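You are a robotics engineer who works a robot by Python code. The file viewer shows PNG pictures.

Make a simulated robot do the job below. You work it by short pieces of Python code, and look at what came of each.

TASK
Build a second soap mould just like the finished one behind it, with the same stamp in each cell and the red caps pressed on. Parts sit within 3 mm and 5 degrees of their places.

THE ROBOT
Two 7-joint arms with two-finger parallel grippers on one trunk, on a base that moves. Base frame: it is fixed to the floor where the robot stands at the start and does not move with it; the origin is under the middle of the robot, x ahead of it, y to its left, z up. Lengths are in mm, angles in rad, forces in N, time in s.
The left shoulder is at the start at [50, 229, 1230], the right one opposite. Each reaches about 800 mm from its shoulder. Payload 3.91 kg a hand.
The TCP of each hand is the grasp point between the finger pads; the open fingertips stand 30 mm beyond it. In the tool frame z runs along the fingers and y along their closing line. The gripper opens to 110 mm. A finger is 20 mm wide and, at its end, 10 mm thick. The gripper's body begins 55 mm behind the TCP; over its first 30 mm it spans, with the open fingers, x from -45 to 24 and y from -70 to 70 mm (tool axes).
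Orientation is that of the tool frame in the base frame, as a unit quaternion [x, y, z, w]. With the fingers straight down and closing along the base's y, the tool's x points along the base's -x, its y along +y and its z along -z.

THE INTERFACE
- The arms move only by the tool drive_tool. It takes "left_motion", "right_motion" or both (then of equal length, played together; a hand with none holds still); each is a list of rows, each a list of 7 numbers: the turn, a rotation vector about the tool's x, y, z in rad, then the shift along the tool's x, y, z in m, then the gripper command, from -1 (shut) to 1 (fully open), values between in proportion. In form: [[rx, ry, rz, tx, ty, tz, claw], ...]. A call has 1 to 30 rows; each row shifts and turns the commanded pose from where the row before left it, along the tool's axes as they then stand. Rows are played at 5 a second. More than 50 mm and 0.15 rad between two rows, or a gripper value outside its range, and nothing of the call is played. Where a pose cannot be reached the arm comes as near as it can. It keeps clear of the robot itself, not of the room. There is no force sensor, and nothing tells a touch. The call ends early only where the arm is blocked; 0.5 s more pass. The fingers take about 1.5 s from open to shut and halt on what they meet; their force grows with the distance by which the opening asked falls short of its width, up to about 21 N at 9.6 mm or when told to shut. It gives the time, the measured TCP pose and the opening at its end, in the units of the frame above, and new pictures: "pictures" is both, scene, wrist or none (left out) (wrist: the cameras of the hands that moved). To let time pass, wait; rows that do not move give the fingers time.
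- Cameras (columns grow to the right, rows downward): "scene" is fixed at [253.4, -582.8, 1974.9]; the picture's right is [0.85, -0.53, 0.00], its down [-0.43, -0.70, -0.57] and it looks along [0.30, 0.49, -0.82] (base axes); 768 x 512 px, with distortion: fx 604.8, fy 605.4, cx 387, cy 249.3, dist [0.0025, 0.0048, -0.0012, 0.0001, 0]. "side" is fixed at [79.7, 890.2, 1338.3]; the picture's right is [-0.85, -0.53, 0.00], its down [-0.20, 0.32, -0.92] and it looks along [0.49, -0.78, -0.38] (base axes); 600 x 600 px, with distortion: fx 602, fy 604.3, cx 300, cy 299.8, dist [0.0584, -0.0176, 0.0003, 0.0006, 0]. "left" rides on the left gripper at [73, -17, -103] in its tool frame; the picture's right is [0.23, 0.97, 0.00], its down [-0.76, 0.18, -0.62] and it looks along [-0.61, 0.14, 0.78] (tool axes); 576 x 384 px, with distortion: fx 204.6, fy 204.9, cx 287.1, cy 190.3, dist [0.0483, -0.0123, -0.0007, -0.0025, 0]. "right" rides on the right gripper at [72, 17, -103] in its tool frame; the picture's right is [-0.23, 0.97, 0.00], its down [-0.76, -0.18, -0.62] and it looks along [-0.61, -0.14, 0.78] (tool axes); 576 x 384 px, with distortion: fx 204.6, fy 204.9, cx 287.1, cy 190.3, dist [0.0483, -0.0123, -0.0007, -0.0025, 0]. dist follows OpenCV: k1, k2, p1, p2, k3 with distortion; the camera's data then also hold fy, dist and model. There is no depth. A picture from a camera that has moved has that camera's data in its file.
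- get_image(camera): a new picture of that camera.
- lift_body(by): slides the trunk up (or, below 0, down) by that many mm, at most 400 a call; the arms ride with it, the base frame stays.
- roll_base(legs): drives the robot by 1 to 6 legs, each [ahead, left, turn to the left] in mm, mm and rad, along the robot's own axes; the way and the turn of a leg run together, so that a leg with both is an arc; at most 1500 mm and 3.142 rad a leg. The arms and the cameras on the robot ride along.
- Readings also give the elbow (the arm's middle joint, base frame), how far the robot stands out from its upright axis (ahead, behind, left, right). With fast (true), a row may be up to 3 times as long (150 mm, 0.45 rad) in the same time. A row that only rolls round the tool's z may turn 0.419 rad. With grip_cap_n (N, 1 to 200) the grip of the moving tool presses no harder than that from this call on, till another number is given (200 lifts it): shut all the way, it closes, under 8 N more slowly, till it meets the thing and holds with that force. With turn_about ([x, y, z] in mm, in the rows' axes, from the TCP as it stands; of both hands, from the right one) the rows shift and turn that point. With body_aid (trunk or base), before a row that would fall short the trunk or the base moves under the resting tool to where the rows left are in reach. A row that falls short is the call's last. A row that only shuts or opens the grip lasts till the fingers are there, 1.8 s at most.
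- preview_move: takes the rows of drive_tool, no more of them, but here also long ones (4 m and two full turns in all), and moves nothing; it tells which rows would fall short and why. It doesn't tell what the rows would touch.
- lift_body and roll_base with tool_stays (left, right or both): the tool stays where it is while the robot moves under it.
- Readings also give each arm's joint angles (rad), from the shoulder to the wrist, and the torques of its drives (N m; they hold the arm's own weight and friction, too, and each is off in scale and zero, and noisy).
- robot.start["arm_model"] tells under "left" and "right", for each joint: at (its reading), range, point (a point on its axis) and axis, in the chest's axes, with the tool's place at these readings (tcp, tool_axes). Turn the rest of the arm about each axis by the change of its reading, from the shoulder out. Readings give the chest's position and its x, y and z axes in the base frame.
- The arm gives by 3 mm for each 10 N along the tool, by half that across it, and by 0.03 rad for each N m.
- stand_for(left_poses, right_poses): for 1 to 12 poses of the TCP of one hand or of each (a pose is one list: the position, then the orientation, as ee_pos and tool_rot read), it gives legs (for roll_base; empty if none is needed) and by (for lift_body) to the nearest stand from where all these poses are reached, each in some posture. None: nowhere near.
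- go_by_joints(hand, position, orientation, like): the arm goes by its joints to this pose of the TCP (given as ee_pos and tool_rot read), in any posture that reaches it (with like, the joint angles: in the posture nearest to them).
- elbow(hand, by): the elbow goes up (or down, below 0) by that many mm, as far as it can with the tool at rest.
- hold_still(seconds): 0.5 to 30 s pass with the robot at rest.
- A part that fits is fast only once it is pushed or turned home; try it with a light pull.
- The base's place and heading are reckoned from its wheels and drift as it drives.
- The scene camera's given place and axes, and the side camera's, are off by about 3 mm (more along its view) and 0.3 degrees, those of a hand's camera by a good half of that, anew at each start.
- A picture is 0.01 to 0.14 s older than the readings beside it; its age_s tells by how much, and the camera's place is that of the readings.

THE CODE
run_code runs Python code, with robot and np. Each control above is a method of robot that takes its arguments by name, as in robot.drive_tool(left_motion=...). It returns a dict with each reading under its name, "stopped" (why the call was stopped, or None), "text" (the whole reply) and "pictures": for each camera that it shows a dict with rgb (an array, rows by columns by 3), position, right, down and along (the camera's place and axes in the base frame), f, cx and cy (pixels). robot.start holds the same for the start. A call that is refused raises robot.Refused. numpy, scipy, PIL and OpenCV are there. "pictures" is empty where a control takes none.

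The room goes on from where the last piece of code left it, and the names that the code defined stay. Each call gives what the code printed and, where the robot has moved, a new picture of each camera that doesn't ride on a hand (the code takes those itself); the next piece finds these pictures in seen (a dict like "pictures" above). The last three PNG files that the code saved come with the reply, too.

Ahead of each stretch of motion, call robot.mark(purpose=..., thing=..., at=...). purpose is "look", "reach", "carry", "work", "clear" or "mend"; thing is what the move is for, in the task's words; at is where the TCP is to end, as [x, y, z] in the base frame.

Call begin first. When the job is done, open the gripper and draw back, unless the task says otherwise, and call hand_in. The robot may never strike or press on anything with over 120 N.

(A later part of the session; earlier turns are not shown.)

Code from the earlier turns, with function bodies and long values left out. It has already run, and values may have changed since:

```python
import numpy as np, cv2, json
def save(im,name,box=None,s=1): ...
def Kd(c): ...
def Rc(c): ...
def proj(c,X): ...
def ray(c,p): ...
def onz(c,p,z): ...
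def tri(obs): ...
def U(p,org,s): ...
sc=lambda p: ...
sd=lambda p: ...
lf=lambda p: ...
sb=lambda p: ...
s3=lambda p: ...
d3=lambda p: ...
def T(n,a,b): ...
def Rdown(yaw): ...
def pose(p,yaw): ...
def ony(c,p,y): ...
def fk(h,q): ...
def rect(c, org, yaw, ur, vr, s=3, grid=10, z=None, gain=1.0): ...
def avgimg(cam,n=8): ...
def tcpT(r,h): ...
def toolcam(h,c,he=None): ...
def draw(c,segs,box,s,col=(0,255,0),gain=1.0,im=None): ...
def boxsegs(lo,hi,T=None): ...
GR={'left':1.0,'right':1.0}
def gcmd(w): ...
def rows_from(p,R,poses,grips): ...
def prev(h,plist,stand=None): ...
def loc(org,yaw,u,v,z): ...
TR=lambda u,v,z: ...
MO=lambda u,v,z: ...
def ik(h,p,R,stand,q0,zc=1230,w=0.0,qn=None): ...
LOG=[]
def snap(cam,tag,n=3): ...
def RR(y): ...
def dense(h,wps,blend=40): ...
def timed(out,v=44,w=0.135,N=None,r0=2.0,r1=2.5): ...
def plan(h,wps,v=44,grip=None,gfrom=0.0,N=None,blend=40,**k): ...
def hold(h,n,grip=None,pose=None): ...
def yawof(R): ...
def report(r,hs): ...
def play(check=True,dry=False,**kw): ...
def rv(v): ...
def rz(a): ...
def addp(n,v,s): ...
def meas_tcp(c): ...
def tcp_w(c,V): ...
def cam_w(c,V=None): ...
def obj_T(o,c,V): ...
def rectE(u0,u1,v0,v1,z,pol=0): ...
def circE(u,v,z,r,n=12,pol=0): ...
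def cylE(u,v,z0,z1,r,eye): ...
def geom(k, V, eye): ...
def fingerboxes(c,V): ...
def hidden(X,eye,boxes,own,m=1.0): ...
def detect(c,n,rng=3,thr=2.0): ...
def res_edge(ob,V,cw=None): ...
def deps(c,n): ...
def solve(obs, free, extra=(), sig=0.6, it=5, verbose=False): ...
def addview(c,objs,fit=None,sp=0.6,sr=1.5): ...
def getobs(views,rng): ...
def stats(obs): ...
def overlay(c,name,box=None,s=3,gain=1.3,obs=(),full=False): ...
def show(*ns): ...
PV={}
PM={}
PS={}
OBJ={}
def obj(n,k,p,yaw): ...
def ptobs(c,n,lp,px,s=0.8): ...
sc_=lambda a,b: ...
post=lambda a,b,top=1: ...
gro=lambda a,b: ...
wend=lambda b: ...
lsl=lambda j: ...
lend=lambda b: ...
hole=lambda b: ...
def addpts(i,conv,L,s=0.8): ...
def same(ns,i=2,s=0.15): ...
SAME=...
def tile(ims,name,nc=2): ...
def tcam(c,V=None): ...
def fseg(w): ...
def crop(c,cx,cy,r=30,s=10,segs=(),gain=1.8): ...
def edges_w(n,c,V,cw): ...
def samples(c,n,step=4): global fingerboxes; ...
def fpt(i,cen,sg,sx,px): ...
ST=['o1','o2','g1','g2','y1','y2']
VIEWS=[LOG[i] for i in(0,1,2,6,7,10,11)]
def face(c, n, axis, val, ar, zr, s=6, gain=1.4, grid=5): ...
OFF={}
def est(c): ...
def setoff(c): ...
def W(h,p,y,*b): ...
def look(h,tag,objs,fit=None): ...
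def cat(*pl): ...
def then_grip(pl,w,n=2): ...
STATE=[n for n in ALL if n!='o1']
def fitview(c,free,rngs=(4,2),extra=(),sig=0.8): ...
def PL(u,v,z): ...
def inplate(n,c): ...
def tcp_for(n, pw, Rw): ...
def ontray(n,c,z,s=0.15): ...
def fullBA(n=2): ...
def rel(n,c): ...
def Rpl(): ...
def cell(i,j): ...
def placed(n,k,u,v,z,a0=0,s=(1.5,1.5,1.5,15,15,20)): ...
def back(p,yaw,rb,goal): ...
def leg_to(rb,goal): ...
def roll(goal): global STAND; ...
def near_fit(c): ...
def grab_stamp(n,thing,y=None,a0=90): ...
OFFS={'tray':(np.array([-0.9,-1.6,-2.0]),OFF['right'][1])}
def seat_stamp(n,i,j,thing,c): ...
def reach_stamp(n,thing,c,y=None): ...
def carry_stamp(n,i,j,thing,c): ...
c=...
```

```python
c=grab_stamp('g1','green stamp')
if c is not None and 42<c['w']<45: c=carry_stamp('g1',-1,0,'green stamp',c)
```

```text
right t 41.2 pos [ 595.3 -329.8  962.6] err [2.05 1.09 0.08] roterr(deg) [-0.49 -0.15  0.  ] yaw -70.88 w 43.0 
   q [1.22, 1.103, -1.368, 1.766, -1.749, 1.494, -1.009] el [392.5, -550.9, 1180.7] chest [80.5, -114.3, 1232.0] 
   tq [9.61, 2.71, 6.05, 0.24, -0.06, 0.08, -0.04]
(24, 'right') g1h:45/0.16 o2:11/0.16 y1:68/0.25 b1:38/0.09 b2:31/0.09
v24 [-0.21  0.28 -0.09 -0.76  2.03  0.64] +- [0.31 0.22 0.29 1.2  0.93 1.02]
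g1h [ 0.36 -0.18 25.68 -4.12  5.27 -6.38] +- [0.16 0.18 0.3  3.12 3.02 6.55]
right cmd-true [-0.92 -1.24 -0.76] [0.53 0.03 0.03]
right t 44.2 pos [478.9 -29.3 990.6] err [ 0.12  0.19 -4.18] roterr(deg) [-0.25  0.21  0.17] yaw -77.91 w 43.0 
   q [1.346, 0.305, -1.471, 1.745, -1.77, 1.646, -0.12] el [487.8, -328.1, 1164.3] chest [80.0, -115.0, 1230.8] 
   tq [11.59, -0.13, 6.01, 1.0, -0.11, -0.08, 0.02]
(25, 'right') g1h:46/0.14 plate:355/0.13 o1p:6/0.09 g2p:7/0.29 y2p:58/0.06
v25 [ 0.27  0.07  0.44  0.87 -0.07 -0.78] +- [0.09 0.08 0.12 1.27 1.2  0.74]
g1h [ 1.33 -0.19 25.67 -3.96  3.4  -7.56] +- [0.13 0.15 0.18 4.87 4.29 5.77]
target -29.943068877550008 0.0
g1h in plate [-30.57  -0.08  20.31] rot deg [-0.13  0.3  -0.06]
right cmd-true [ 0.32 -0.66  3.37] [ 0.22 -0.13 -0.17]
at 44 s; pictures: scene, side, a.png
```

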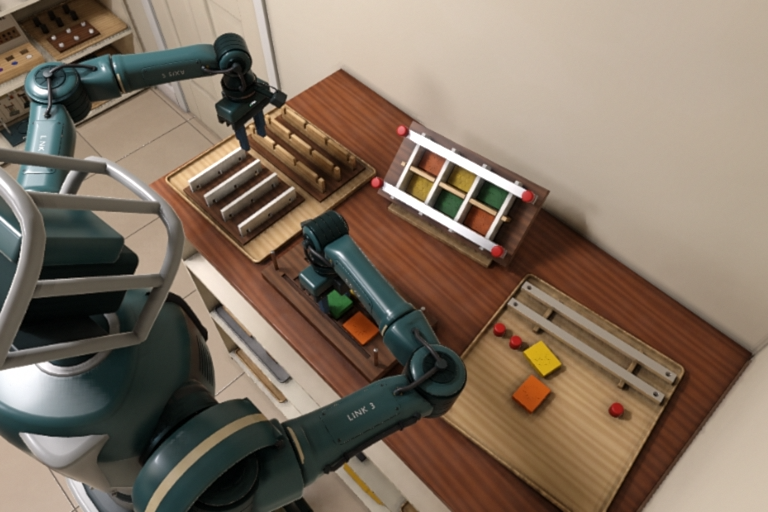

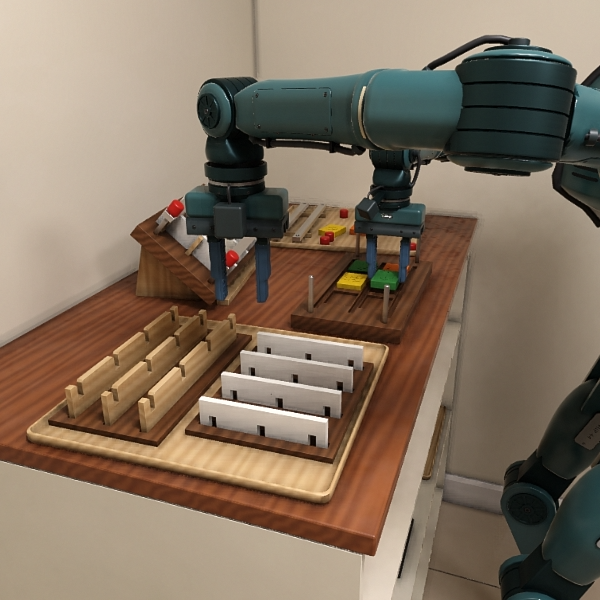

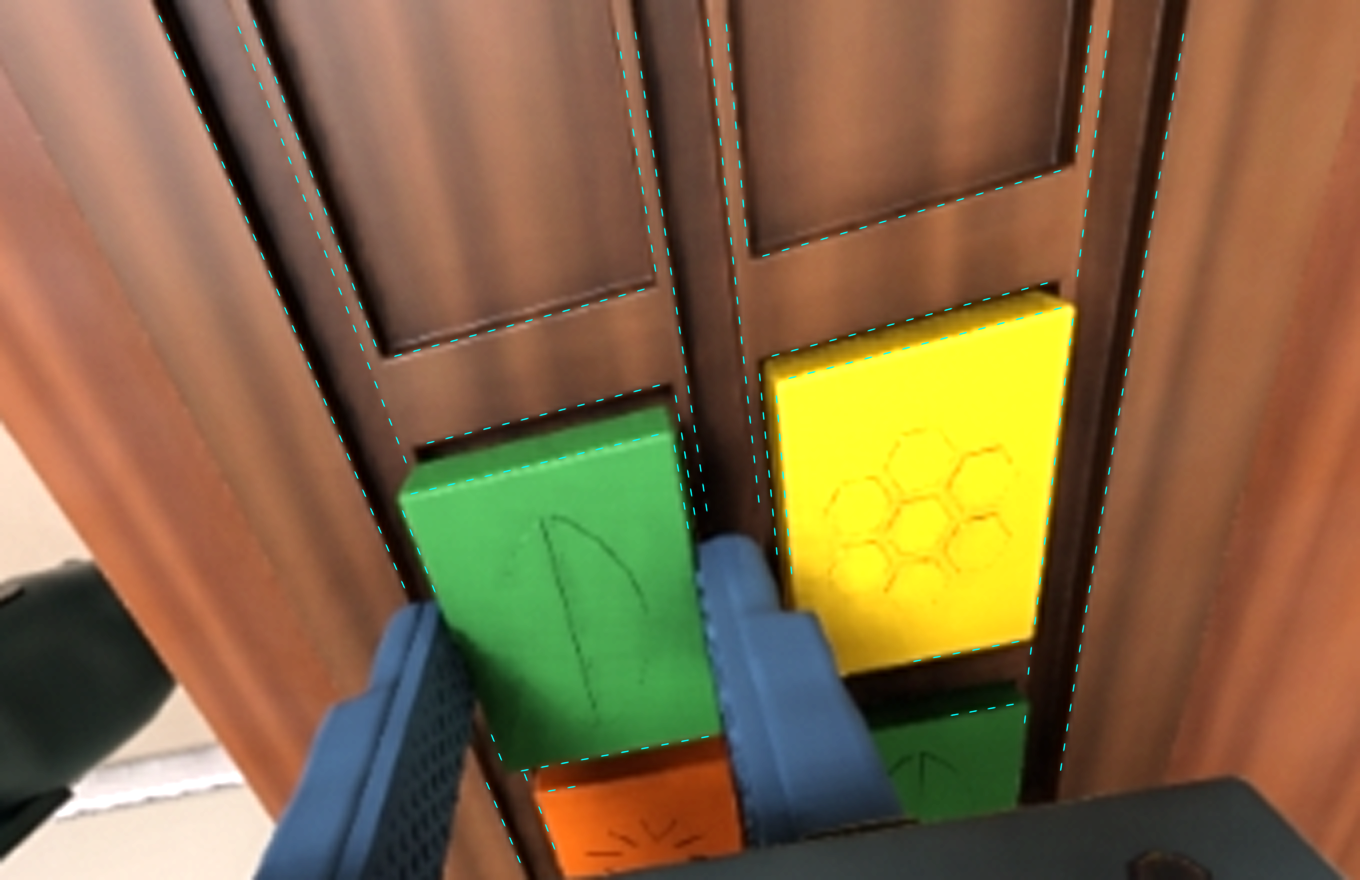

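```python
keep=PV['g1h'].copy()
for cc in (LOG[24],LOG[25]):
    PM['g1h']=np.array([0,0,25,0,0,0.]);PS['g1h']=np.array([5,2,5,20,20,30.])
    ob=[detect(cc,'g1h',3)];solve(ob,['g1h'],sig=.3);ob=[detect(cc,'g1h',2)];solve(ob,['g1h'],sig=.3);show('g1h')
print(rel('g1h',LOG[25]))
for n,cc in(('y2h',LOG[21]),('g2h',LOG[17])):
    k=PV[n].copy();PM[n]=np.array([0,0,25,0,0,0.]);PS[n]=np.array([5,2,5,20,20,30.]);ob=[detect(cc,n,2)];solve(ob,[n],sig=.3);print(k);show(n);PV[n]=k
tile([draw(cam_w(cc),[],np.array([225,100,335,205]),6,gain=1.5) for cc in (LOG[24],LOG[25])],'a.png')
```

```text
g1h [ 1.31 -0.23 25.65 -9.62 -5.35 -6.98] +- [0.14 0.08 0.29 8.92 4.95 3.23]
g1h [ 1.54 -0.15 25.26 -4.64  3.9  -7.88] +- [ 0.14  0.1   0.29 10.54  4.97  4.25]
g1h in plate [-30.53   0.14  20.73] rot deg [-0.1   0.26 -0.04]
(array([-30.53,   0.14,  20.73]), array([[ 1.,  0.,  0.],
       [-0.,  1.,  0.],
       [-0., -0.,  1.]]))
[ 0.29 -0.15 23.78 -1.82  1.46 -1.02]
y2h [ 0.57 -0.09 23.17  5.13  5.22  2.2 ] +- [0.14 0.08 0.28 8.1  4.41 2.98]
[ 0.19 -0.1  23.41 -1.98 -0.5  -6.84]
g2h [ 0.46  0.06 22.82 -6.86  5.8  -9.61] +- [0.15 0.1  0.3  9.06 4.84 3.52]
at 44 s; pictures: a.png
```

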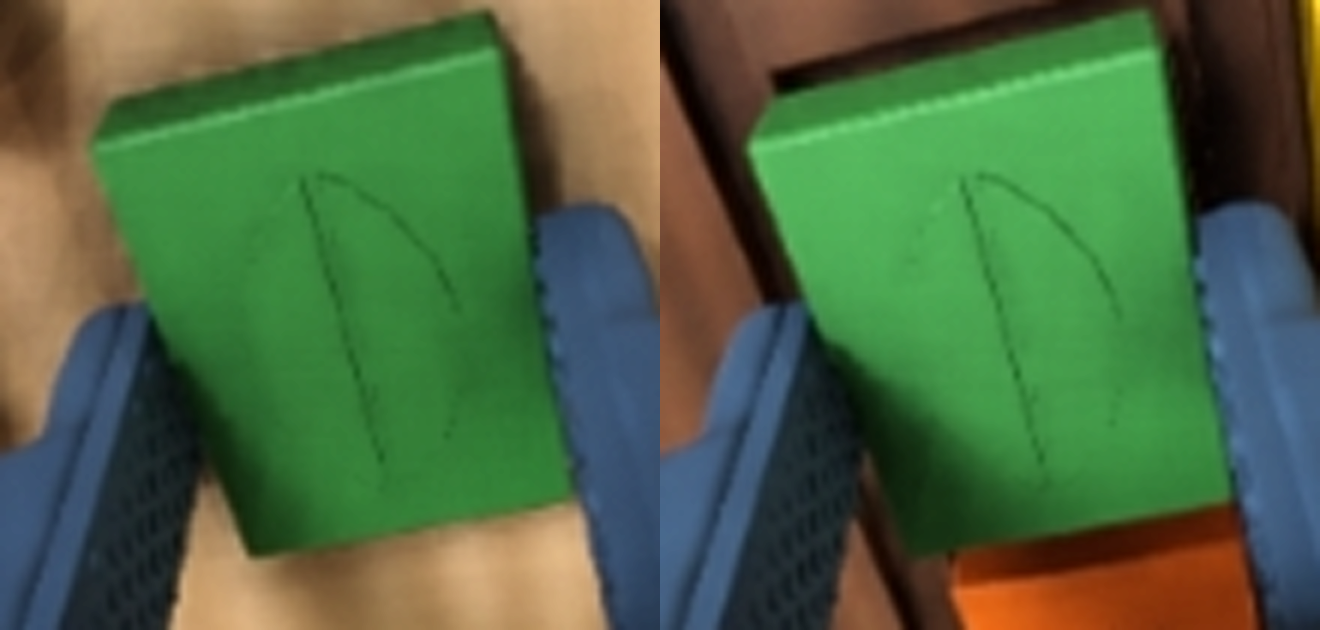

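```python
PV['g1h']=np.array([1.4,-.19,25.6,-4,3.4,-7.5]);PM['g1h']=PV['g1h'].copy()
c=seat_stamp('g1',-1,0,'green stamp',LOG[25])
if c is not None and c['ok']: c=reach_stamp('o2','orange stamp',c)
```

```text
right t 45.4 pos [479.6 -28.  980.1] err [ 0.32  1.43 -2.19] roterr(deg) [-0.36 -0.34  0.2 ] yaw -77.82 w 48.8 
   q [1.33, 0.307, -1.489, 1.744, -1.801, 1.623, -0.12] el [488.3, -325.7, 1162.1] chest [80.0, -115.0, 1230.8] 
   tq [11.77, -1.24, 5.86, 0.65, -0.11, -0.01, -0.03]
(26, 'right') g1p:67/0.06 plate:362/0.16
v26 [ 0.23 -0.33 -0.08  0.64  0.09 -1.88] +- [0.08 0.08 0.12 1.33 1.18 0.83]
g1p [-30.29   0.36   7.55  -0.79   2.44  -7.04] +- [ 0.13  0.24  0.49  8.5  12.32  5.3 ]
right cmd-true [ 0.06 -0.72  2.13] [ 0.31  0.36 -0.08]
right t 49.2 pos [ 693.4 -370.4  996.9] err [0.31 1.02 0.73] roterr(deg) [-0.21 -0.32  0.2 ] yaw -167.26 w 55.0 
   q [1.306, 0.944, -1.288, 1.283, -1.744, 1.583, 0.333] el [426.2, -509.3, 1185.2] chest [79.9, -115.1, 1230.8] 
   tq [11.88, 2.39, 5.62, 0.58, -0.17, -0.06, 0.03]
(27, 'right') o2:57/0.14 y1:62/0.42 fing:40/0.17
v27 [ 1.58  0.14 -0.06  0.19 -0.82  0.71] +- [0.17 0.18 0.33 1.45 1.45 1.43]
o2 [ 693.03 -369.25  937.68  -76.4 ] +- [0.21 0.2  0.15 0.4 ]
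right cmd-true [-0.87 -1.02 -0.51] [ 0.26  0.34 -0.28]
at 49 s; pictures: scene, side, b.png, a.png
```

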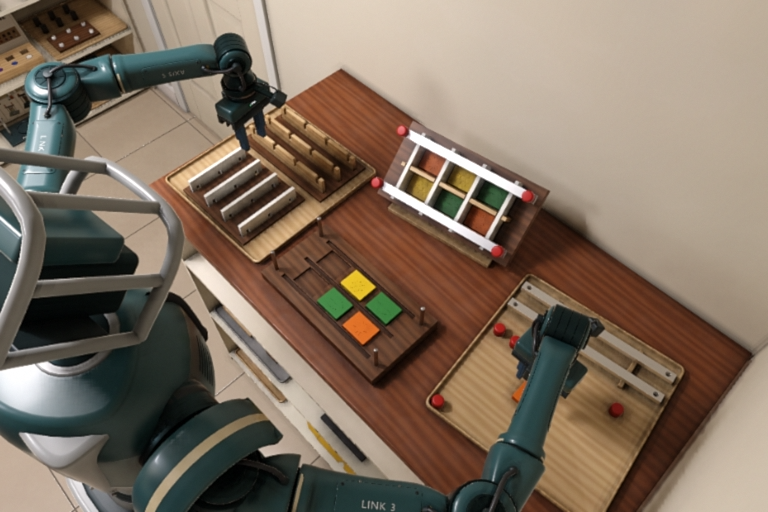

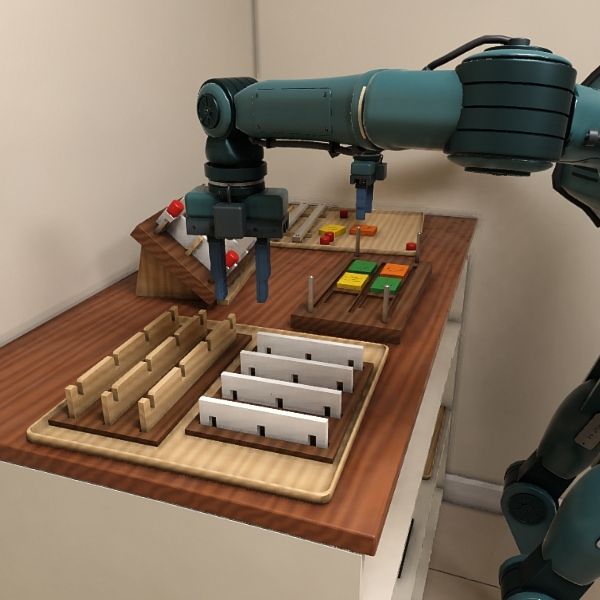

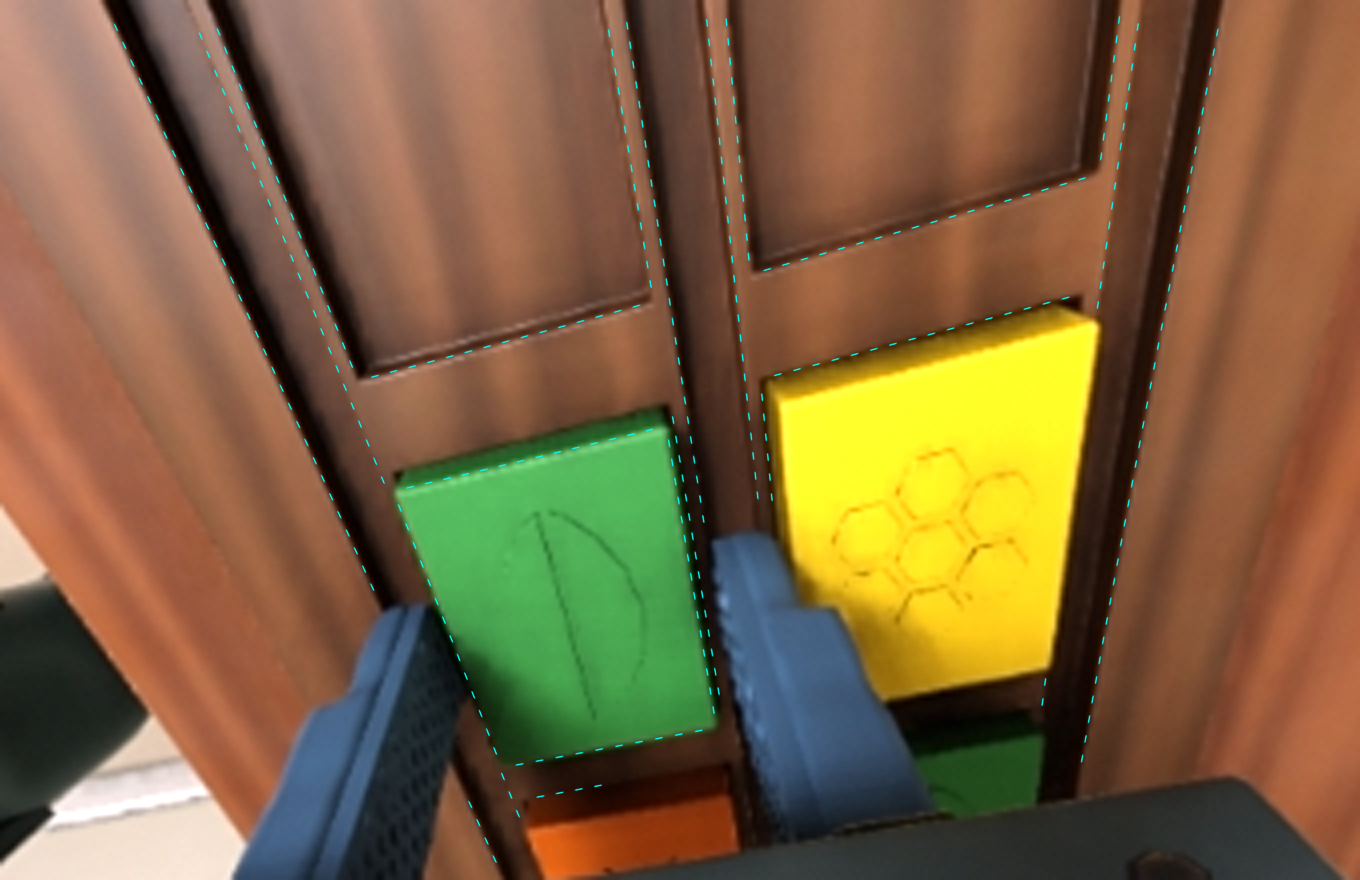

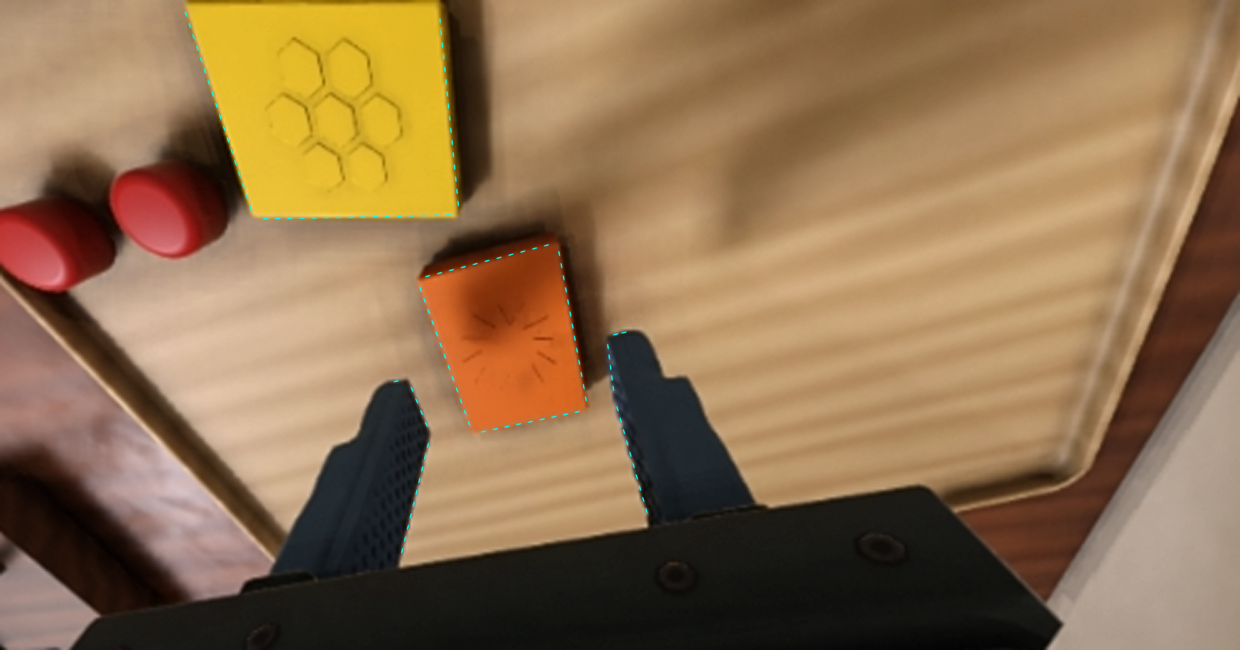

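```python
c=grab_stamp('o2','orange stamp')
if c is not None and 42<c['w']<45: c=carry_stamp('o2',1,1,'orange stamp',c)
```

```text
right t 51.1 pos [ 692.7 -369.8  962. ] err [0.55 0.46 1.13] roterr(deg) [-0.62 -0.15  0.12] yaw -166.56 w 43.0 
   q [1.251, 0.922, -1.304, 1.248, -1.758, 1.524, 0.312] el [426.8, -506.8, 1169.8] chest [80.0, -115.1, 1230.7] 
   tq [12.27, 3.12, 5.65, 0.53, -0.08, 0.0, -0.01]
(28, 'right') o2h:45/0.20 y1:64/0.40
v28 [ 0.81  0.05  0.03  0.21 -0.6   0.63] +- [0.18 0.14 0.25 1.44 1.43 1.43]
o2h [ -0.67   0.11  25.03   5.18   3.47 -12.23] +- [0.17 0.19 0.27 3.27 3.03 7.27]
right cmd-true [-0.77 -0.72 -1.87] [ 0.57  0.22 -0.12]
right t 54.9 pos [520.8  57.8 992.9] err [ 0.08  0.27 -2.92] roterr(deg) [-0.26 -0.29  0.22] yaw -78.07 w 43.0 
   q [1.415, 0.023, -1.503, 1.295, -1.751, 1.592, -0.272] el [478.7, -242.2, 1182.1] chest [80.9, -113.5, 1227.2] 
   tq [13.13, -0.62, 5.7, 0.16, -0.13, -0.08, -0.06]
(29, 'right') o2h:45/0.09 plate:247/0.13 y2p:12/0.25 g1p:3/0.24
v29 [ 0.53  0.09  0.06 -0.71 -0.17 -1.01] +- [0.1  0.09 0.16 1.28 1.34 0.87]
o2h [-0.55 -0.05 24.95  5.76  2.34 -6.63] +- [0.13 0.15 0.18 4.86 4.26 5.53]
target 29.943068877550008 73.78224188074476
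o2h in plate [29.51 73.81 23.45] rot deg [-0.23 -0.38 -0.35]
right cmd-true [ 0.76 -0.55  2.01] [ 0.3   0.31 -0.14]
at 55 s; pictures: scene, side, a.png
```

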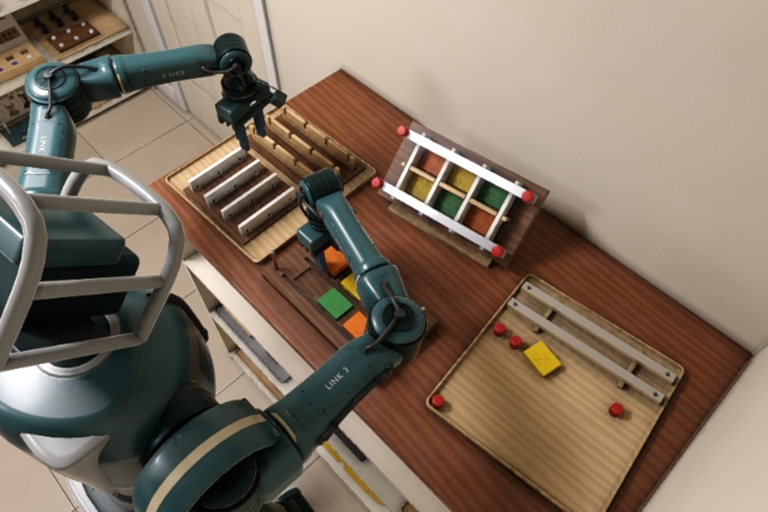

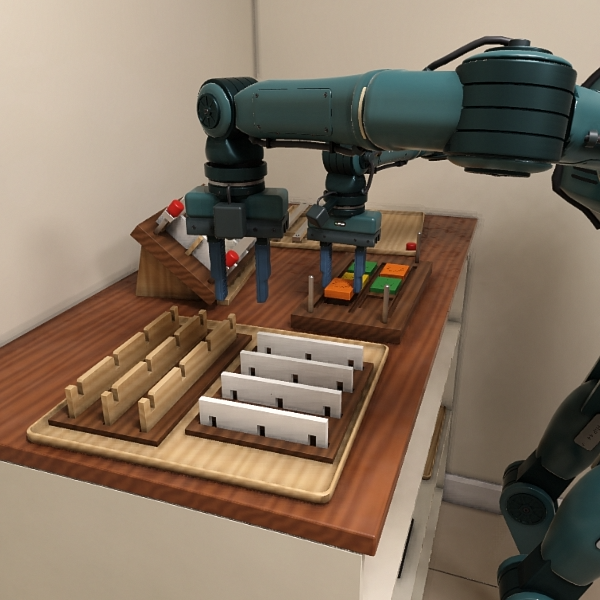

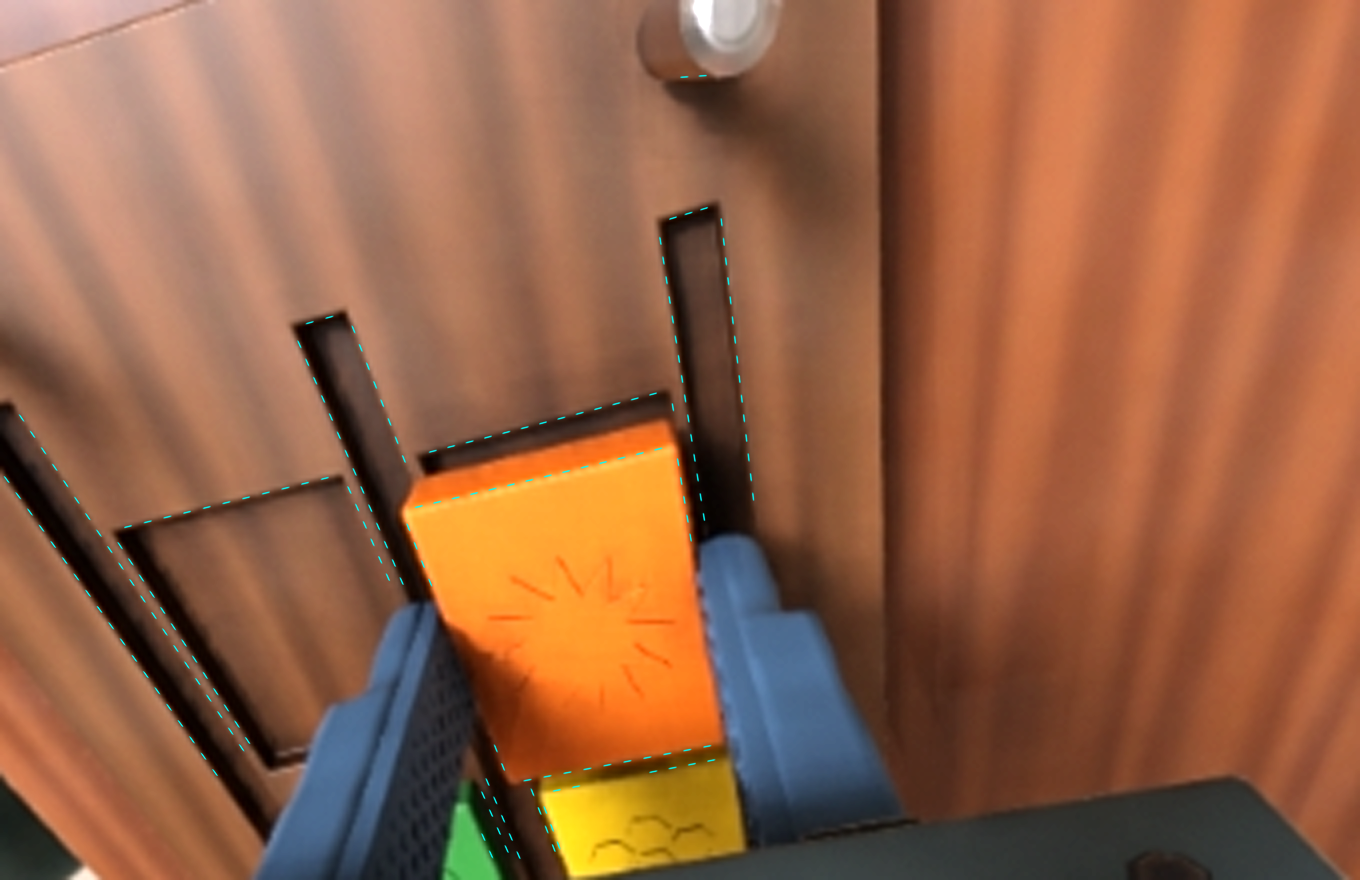

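```python
c=seat_stamp('o2',1,1,'orange stamp',c)
if c is not None and c['ok']:
    cc=c;c=reach_stamp('y1','yellow stamp',c)
```

```text
right t 56.5 pos [520.7  58.3 978.4] err [-0.63  0.77 -1.88] roterr(deg) [-0.2  -0.28  0.37] yaw -77.57 w 49.2 
   q [1.391, 0.023, -1.517, 1.283, -1.763, 1.564, -0.291] el [479.1, -241.8, 1172.5] chest [80.9, -113.6, 1227.2] 
   tq [13.5, -0.71, 5.8, 0.35, -0.05, -0.01, 0.0]
(30, 'right') o2p:66/0.06 plate:245/0.13
v30 [ 0.5   0.29  0.29 -0.99 -0.81 -1.4 ] +- [0.08 0.08 0.15 1.26 1.34 0.82]
o2p [29.89 73.54  7.72 -4.06 -1.81  1.69] +- [ 0.13  0.25  0.49  8.32 12.07  5.23]
right cmd-true [ 1.15 -0.67  1.3 ] [ 0.21  0.33 -0.3 ]
right t 60.0 pos [ 755.3 -326.2  995.3] err [1.93 1.09 0.81] roterr(deg) [-0.2  -0.16  0.43] yaw -88.22 w 54.9 
   q [1.431, 0.648, -1.405, 0.838, -1.716, 1.562, -1.176] el [473.0, -428.8, 1190.8] chest [81.8, -114.0, 1225.1] 
   tq [14.31, 1.12, 4.18, 0.78, -0.12, -0.11, 0.06]
(31, 'right') y1:58/0.09 b1:81/0.16 b2:98/0.12 fing:40/0.17
v31 [ 1.07  0.37 -0.26  0.29 -0.65 -0.94] +- [0.22 0.57 0.25 1.37 1.35 0.88]
y1 [ 754.3  -325.99  937.69    0.51] +- [0.25 0.6  0.15 0.36]
right cmd-true [-1.73 -1.37 -0.9 ] [ 0.2   0.19 -0.29]
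at 60 s; pictures: scene, side, b.png, a.png
```

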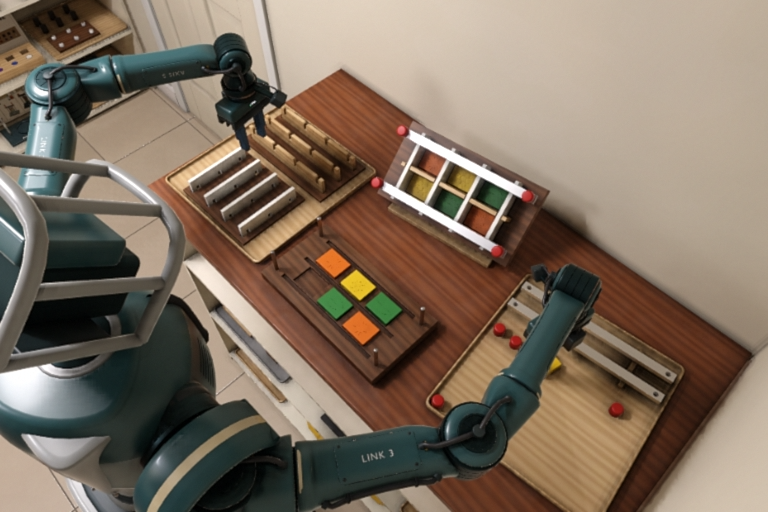

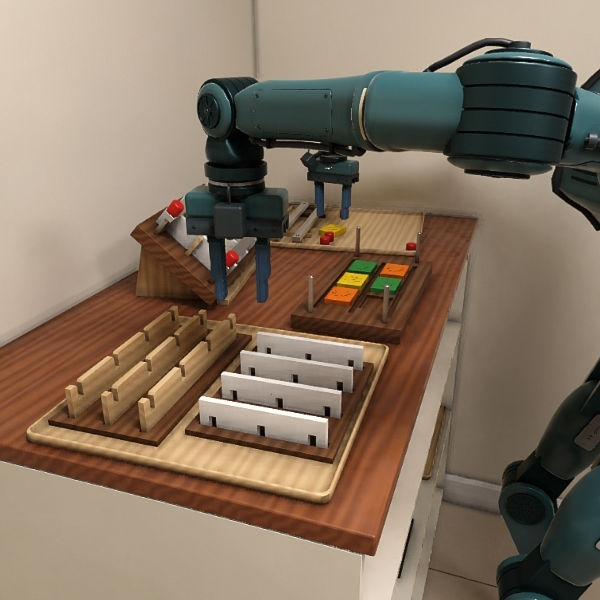

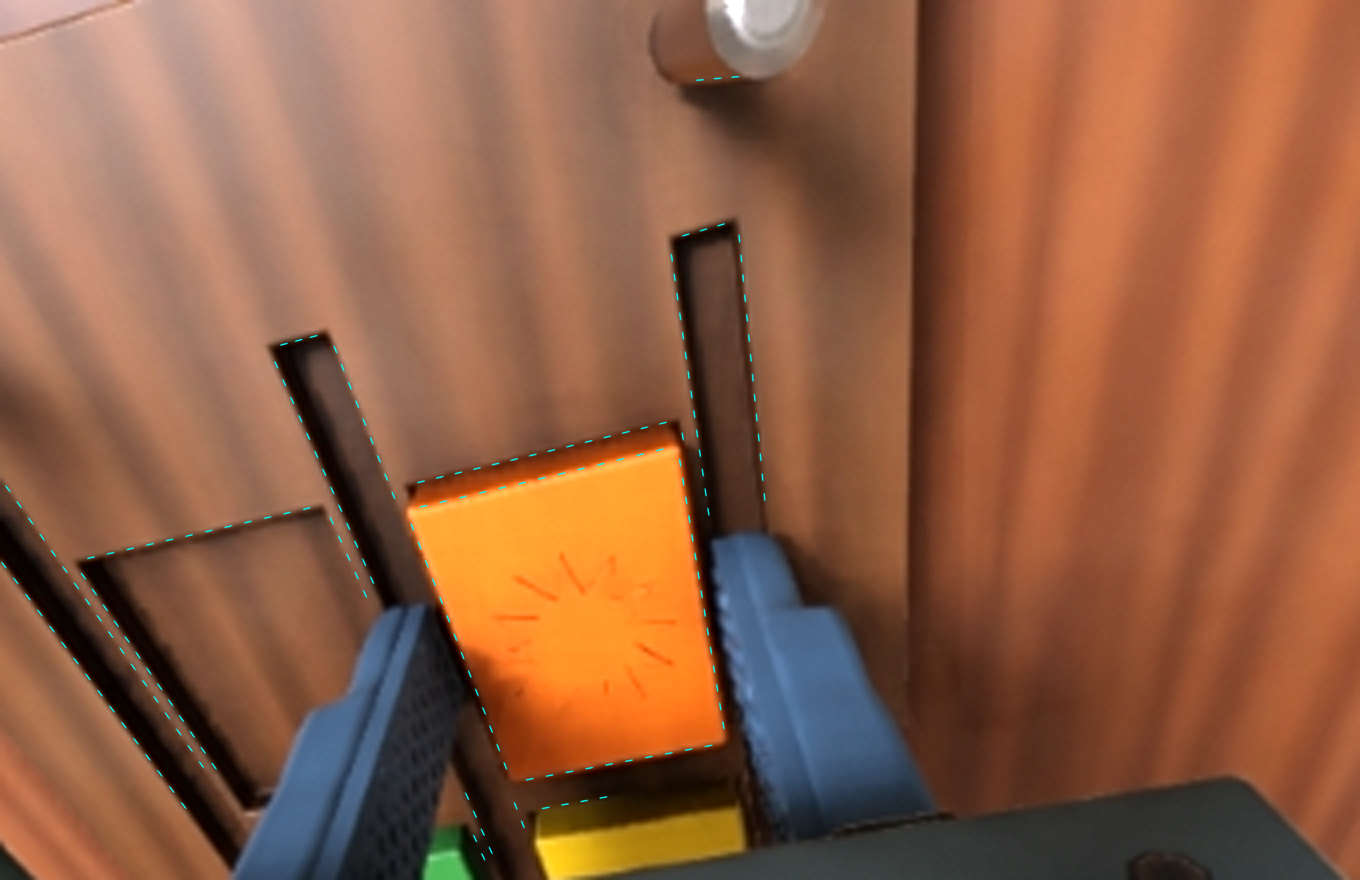

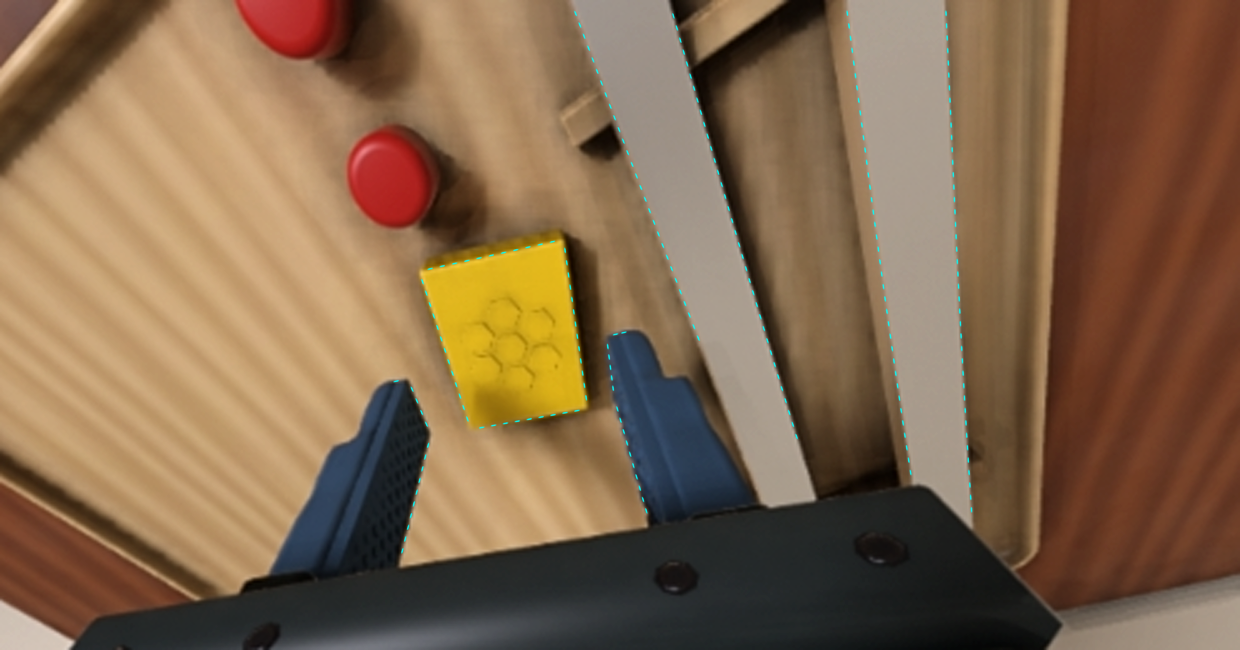

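```python
c=grab_stamp('y1','yellow stamp')
if c is not None and 42<c['w']<45: c=carry_stamp('y1',-1,1,'yellow stamp',c)
```

```text
right t 61.9 pos [ 755.1 -327.4  961.7] err [ 2.53 -0.04  1.21] roterr(deg) [-0.45 -0.27  0.42] yaw -89.35 w 43.2 
   q [1.372, 0.639, -1.408, 0.819, -1.721, 1.492, -1.168] el [472.0, -426.0, 1178.2] chest [81.9, -114.1, 1225.0] 
   tq [14.66, 1.31, 4.11, 0.24, -0.07, 0.0, -0.03]
(32, 'right') y1h:45/0.06 b1:96/0.08 b2:112/0.18
v32 [ 0.6   0.21 -0.04  0.18 -0.5  -0.69] +- [0.21 0.57 0.2  1.25 1.28 0.82]
y1h [-0.05 -0.16 23.66  2.21  2.77 -5.62] +- [0.14 0.17 0.23 3.16 2.97 6.28]
right cmd-true [-2.21 -0.55 -0.87] [ 0.38  0.33 -0.34]
right t 65.6 pos [463.2  44.7 989.8] err [ 0.02  0.65 -3.29] roterr(deg) [-0.31 -0.33  0.23] yaw -77.66 w 43.2 
   q [1.388, 0.073, -1.506, 1.539, -1.758, 1.616, -0.089] el [480.5, -258.0, 1168.5] chest [81.8, -114.0, 1225.1] 
   tq [12.2, -1.15, 5.98, 0.3, -0.03, -0.09, -0.08]
(33, 'right') y1h:45/0.13 plate:211/0.11 g1p:7/0.21 o2p:57/0.12
v33 [ 0.79  0.05  0.15 -0.36 -0.32 -2.12] +- [0.09 0.05 0.13 1.2  1.31 0.71]
y1h [-0.01 -0.15 23.57  3.08  0.69 -3.33] +- [0.13 0.15 0.18 4.85 4.24 5.39]
target -29.943068877550008 73.78224188074476
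y1h in plate [-29.5   73.86  20.89] rot deg [-0.13  0.05 -0.18]
right cmd-true [ 0.35 -0.68  3.21] [ 0.3   0.32 -0.09]
at 66 s; pictures: scene, side, a.png
```

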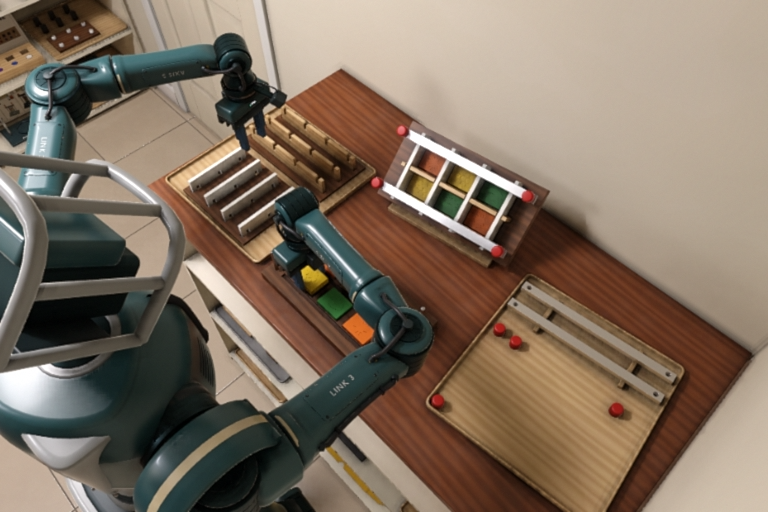

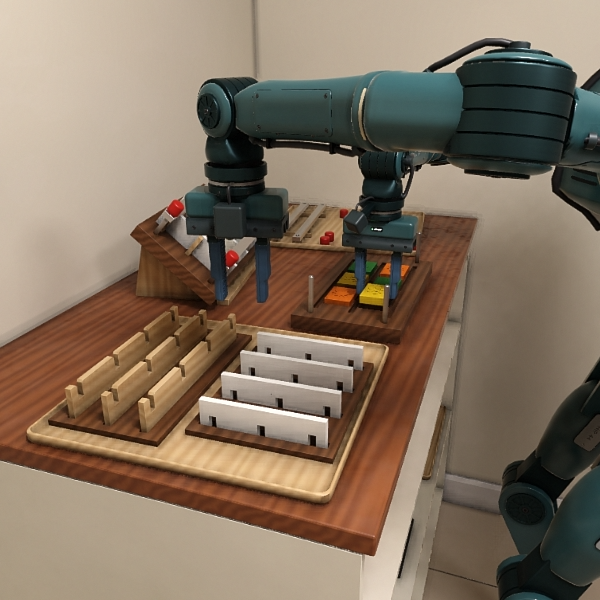

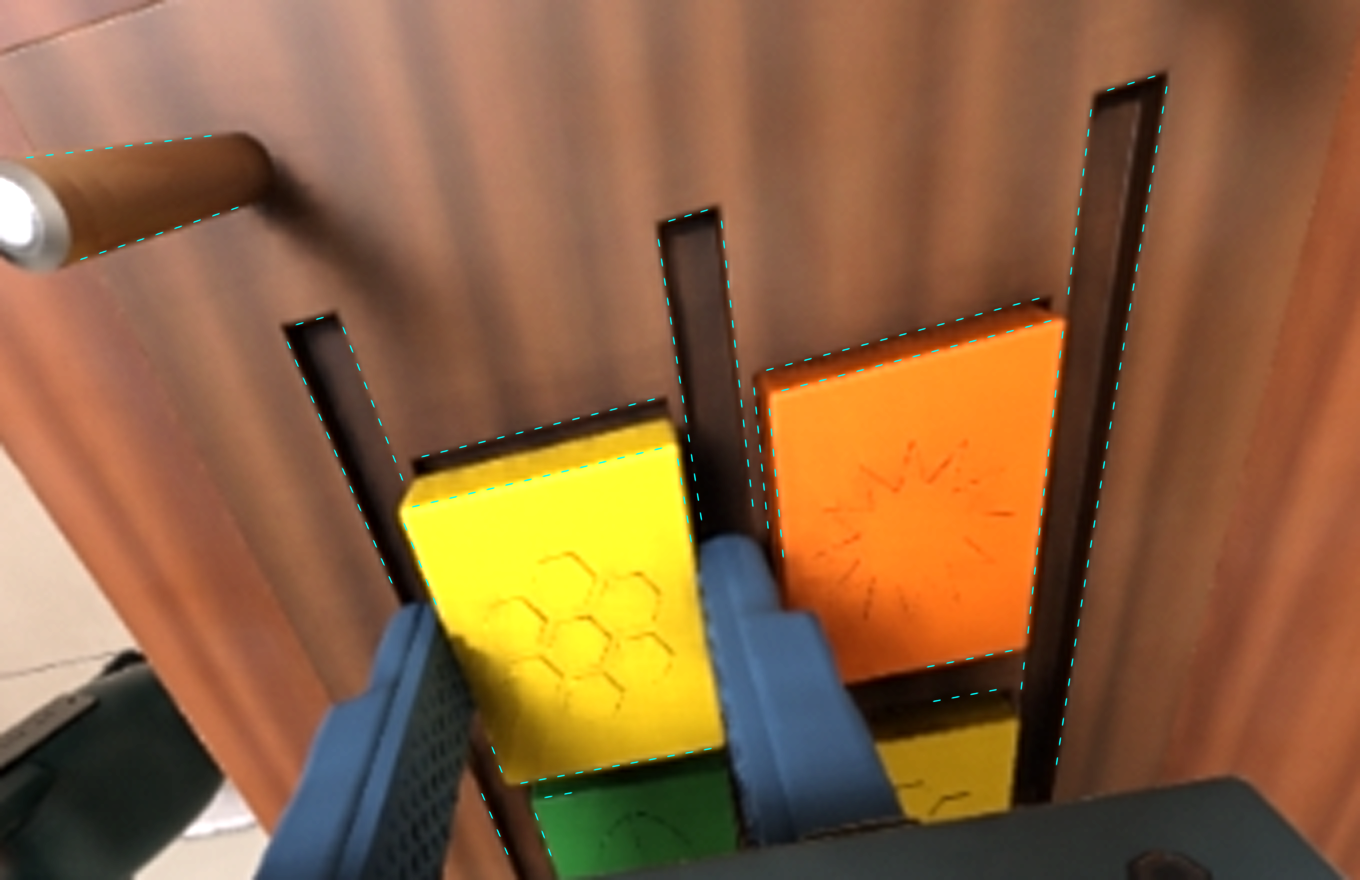

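```python
c=seat_stamp('y1',-1,1,'yellow stamp',c)
for k in PV:
    if k.endswith('h') and k[:2] in ST: PS[k]=np.array([3,1,2,20,20,30.])
OB=fullBA(1)
show('he_left','he_right','plate','d_plate','d_stamp','d_bar','d_long','d_fing','stand2',*[n+'p' for n in ST])
vs=np.array([PV['v%d'%v['id']] for v in VIEWS if v['cam']=='right']);print(vs.mean(0),vs.std(0))
```

```text
right t 66.8 pos [462.9  44.3 976.9] err [ 0.14  0.48 -3.2 ] roterr(deg) [-0.3  -0.14  0.04] yaw -77.66 w 49.0 
   q [1.368, 0.075, -1.524, 1.538, -1.773, 1.597, -0.093] el [478.9, -256.7, 1162.7] chest [81.8, -114.0, 1225.1] 
   tq [12.55, -1.26, 6.1, 0.7, -0.07, 0.03, 0.0]
(34, 'right') y1p:67/0.07 plate:233/0.13
v34 [ 0.18 -0.37  0.28 -2.17  0.   -2.79] +- [0.08 0.04 0.13 1.16 1.3  0.73]
y1p [-30.36  73.31   8.01  -1.69  -1.75  -1.34] +- [ 0.13  0.24  0.48  8.19 11.96  5.12]
right cmd-true [0.62 0.06 2.37] [0.43 0.11 0.1 ]
BA s 6.488900899887085
he_left [-1.07 -1.65 -3.    0.94  1.18 -3.65] +- [0.29 0.24 0.47 1.83 1.4  1.06]
he_right [-3.05  1.17  2.1   1.    0.33  2.4 ] +- [0.19 0.12 0.43 0.71 0.72 0.69]
plate [507.75 -20.95 945.04  12.57] +- [0.27 0.29 0.48 0.05]
d_plate [ 59.95 254.57   9.51  73.87  59.95  45.93 146.38  61.36   3.91] +- [0.07 0.31 0.03 0.09 0.09 0.07 0.16 0.37 0.03]
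d_stamp [43.57 57.53 14.  ] +- [0.07 0.09 1.  ]
d_bar [ 17.85 319.42  10.   146.57   4.6 ] +- [0.05 0.62 1.   0.22 0.1 ]
d_long [  8.45 253.38  44.    73.49   8.75  18.  ] +- [0.12 0.77 1.   0.31 0.38 1.  ]
d_fing [ 0.66  9.71 30.09] +- [0.08 0.07 0.36]
stand2 [-0.3   0.23 -0.53] +- [0.31 0.31 0.77]
o1p [-30.68 -74.57   7.79  -1.28   0.2   -1.12] +- [ 0.15  0.3   0.55  8.95 12.72  6.22]
o2p [29.97 73.58  7.8  -1.61 -3.42  1.33] +- [ 0.12  0.21  0.31  7.12 10.13  4.58]
g1p [-30.32   0.35   7.66  -0.61   0.16  -6.48] +- [ 0.15  0.28  0.52  8.93 12.31  6.24]
g2p [ 30.52 -73.6    7.69   1.78  -3.53  -0.52] +- [ 0.16  0.26  0.44  7.92 12.    6.16]
y1p [-30.35  73.3    7.85  -1.94  -1.84   0.11] +- [ 0.16  0.32  0.58  9.47 12.77  6.19]
y2p [30.05 -0.55  7.97  0.23 -2.79 -1.29] +- [0.11 0.16 0.28 6.59 9.73 4.43]
[ 0.01  0.03 -0.05  0.07 -0.06 -0.02] [0.43 0.33 0.37 0.54 0.39 0.51]
at 67 s; pictures: scene, side, b.png
```

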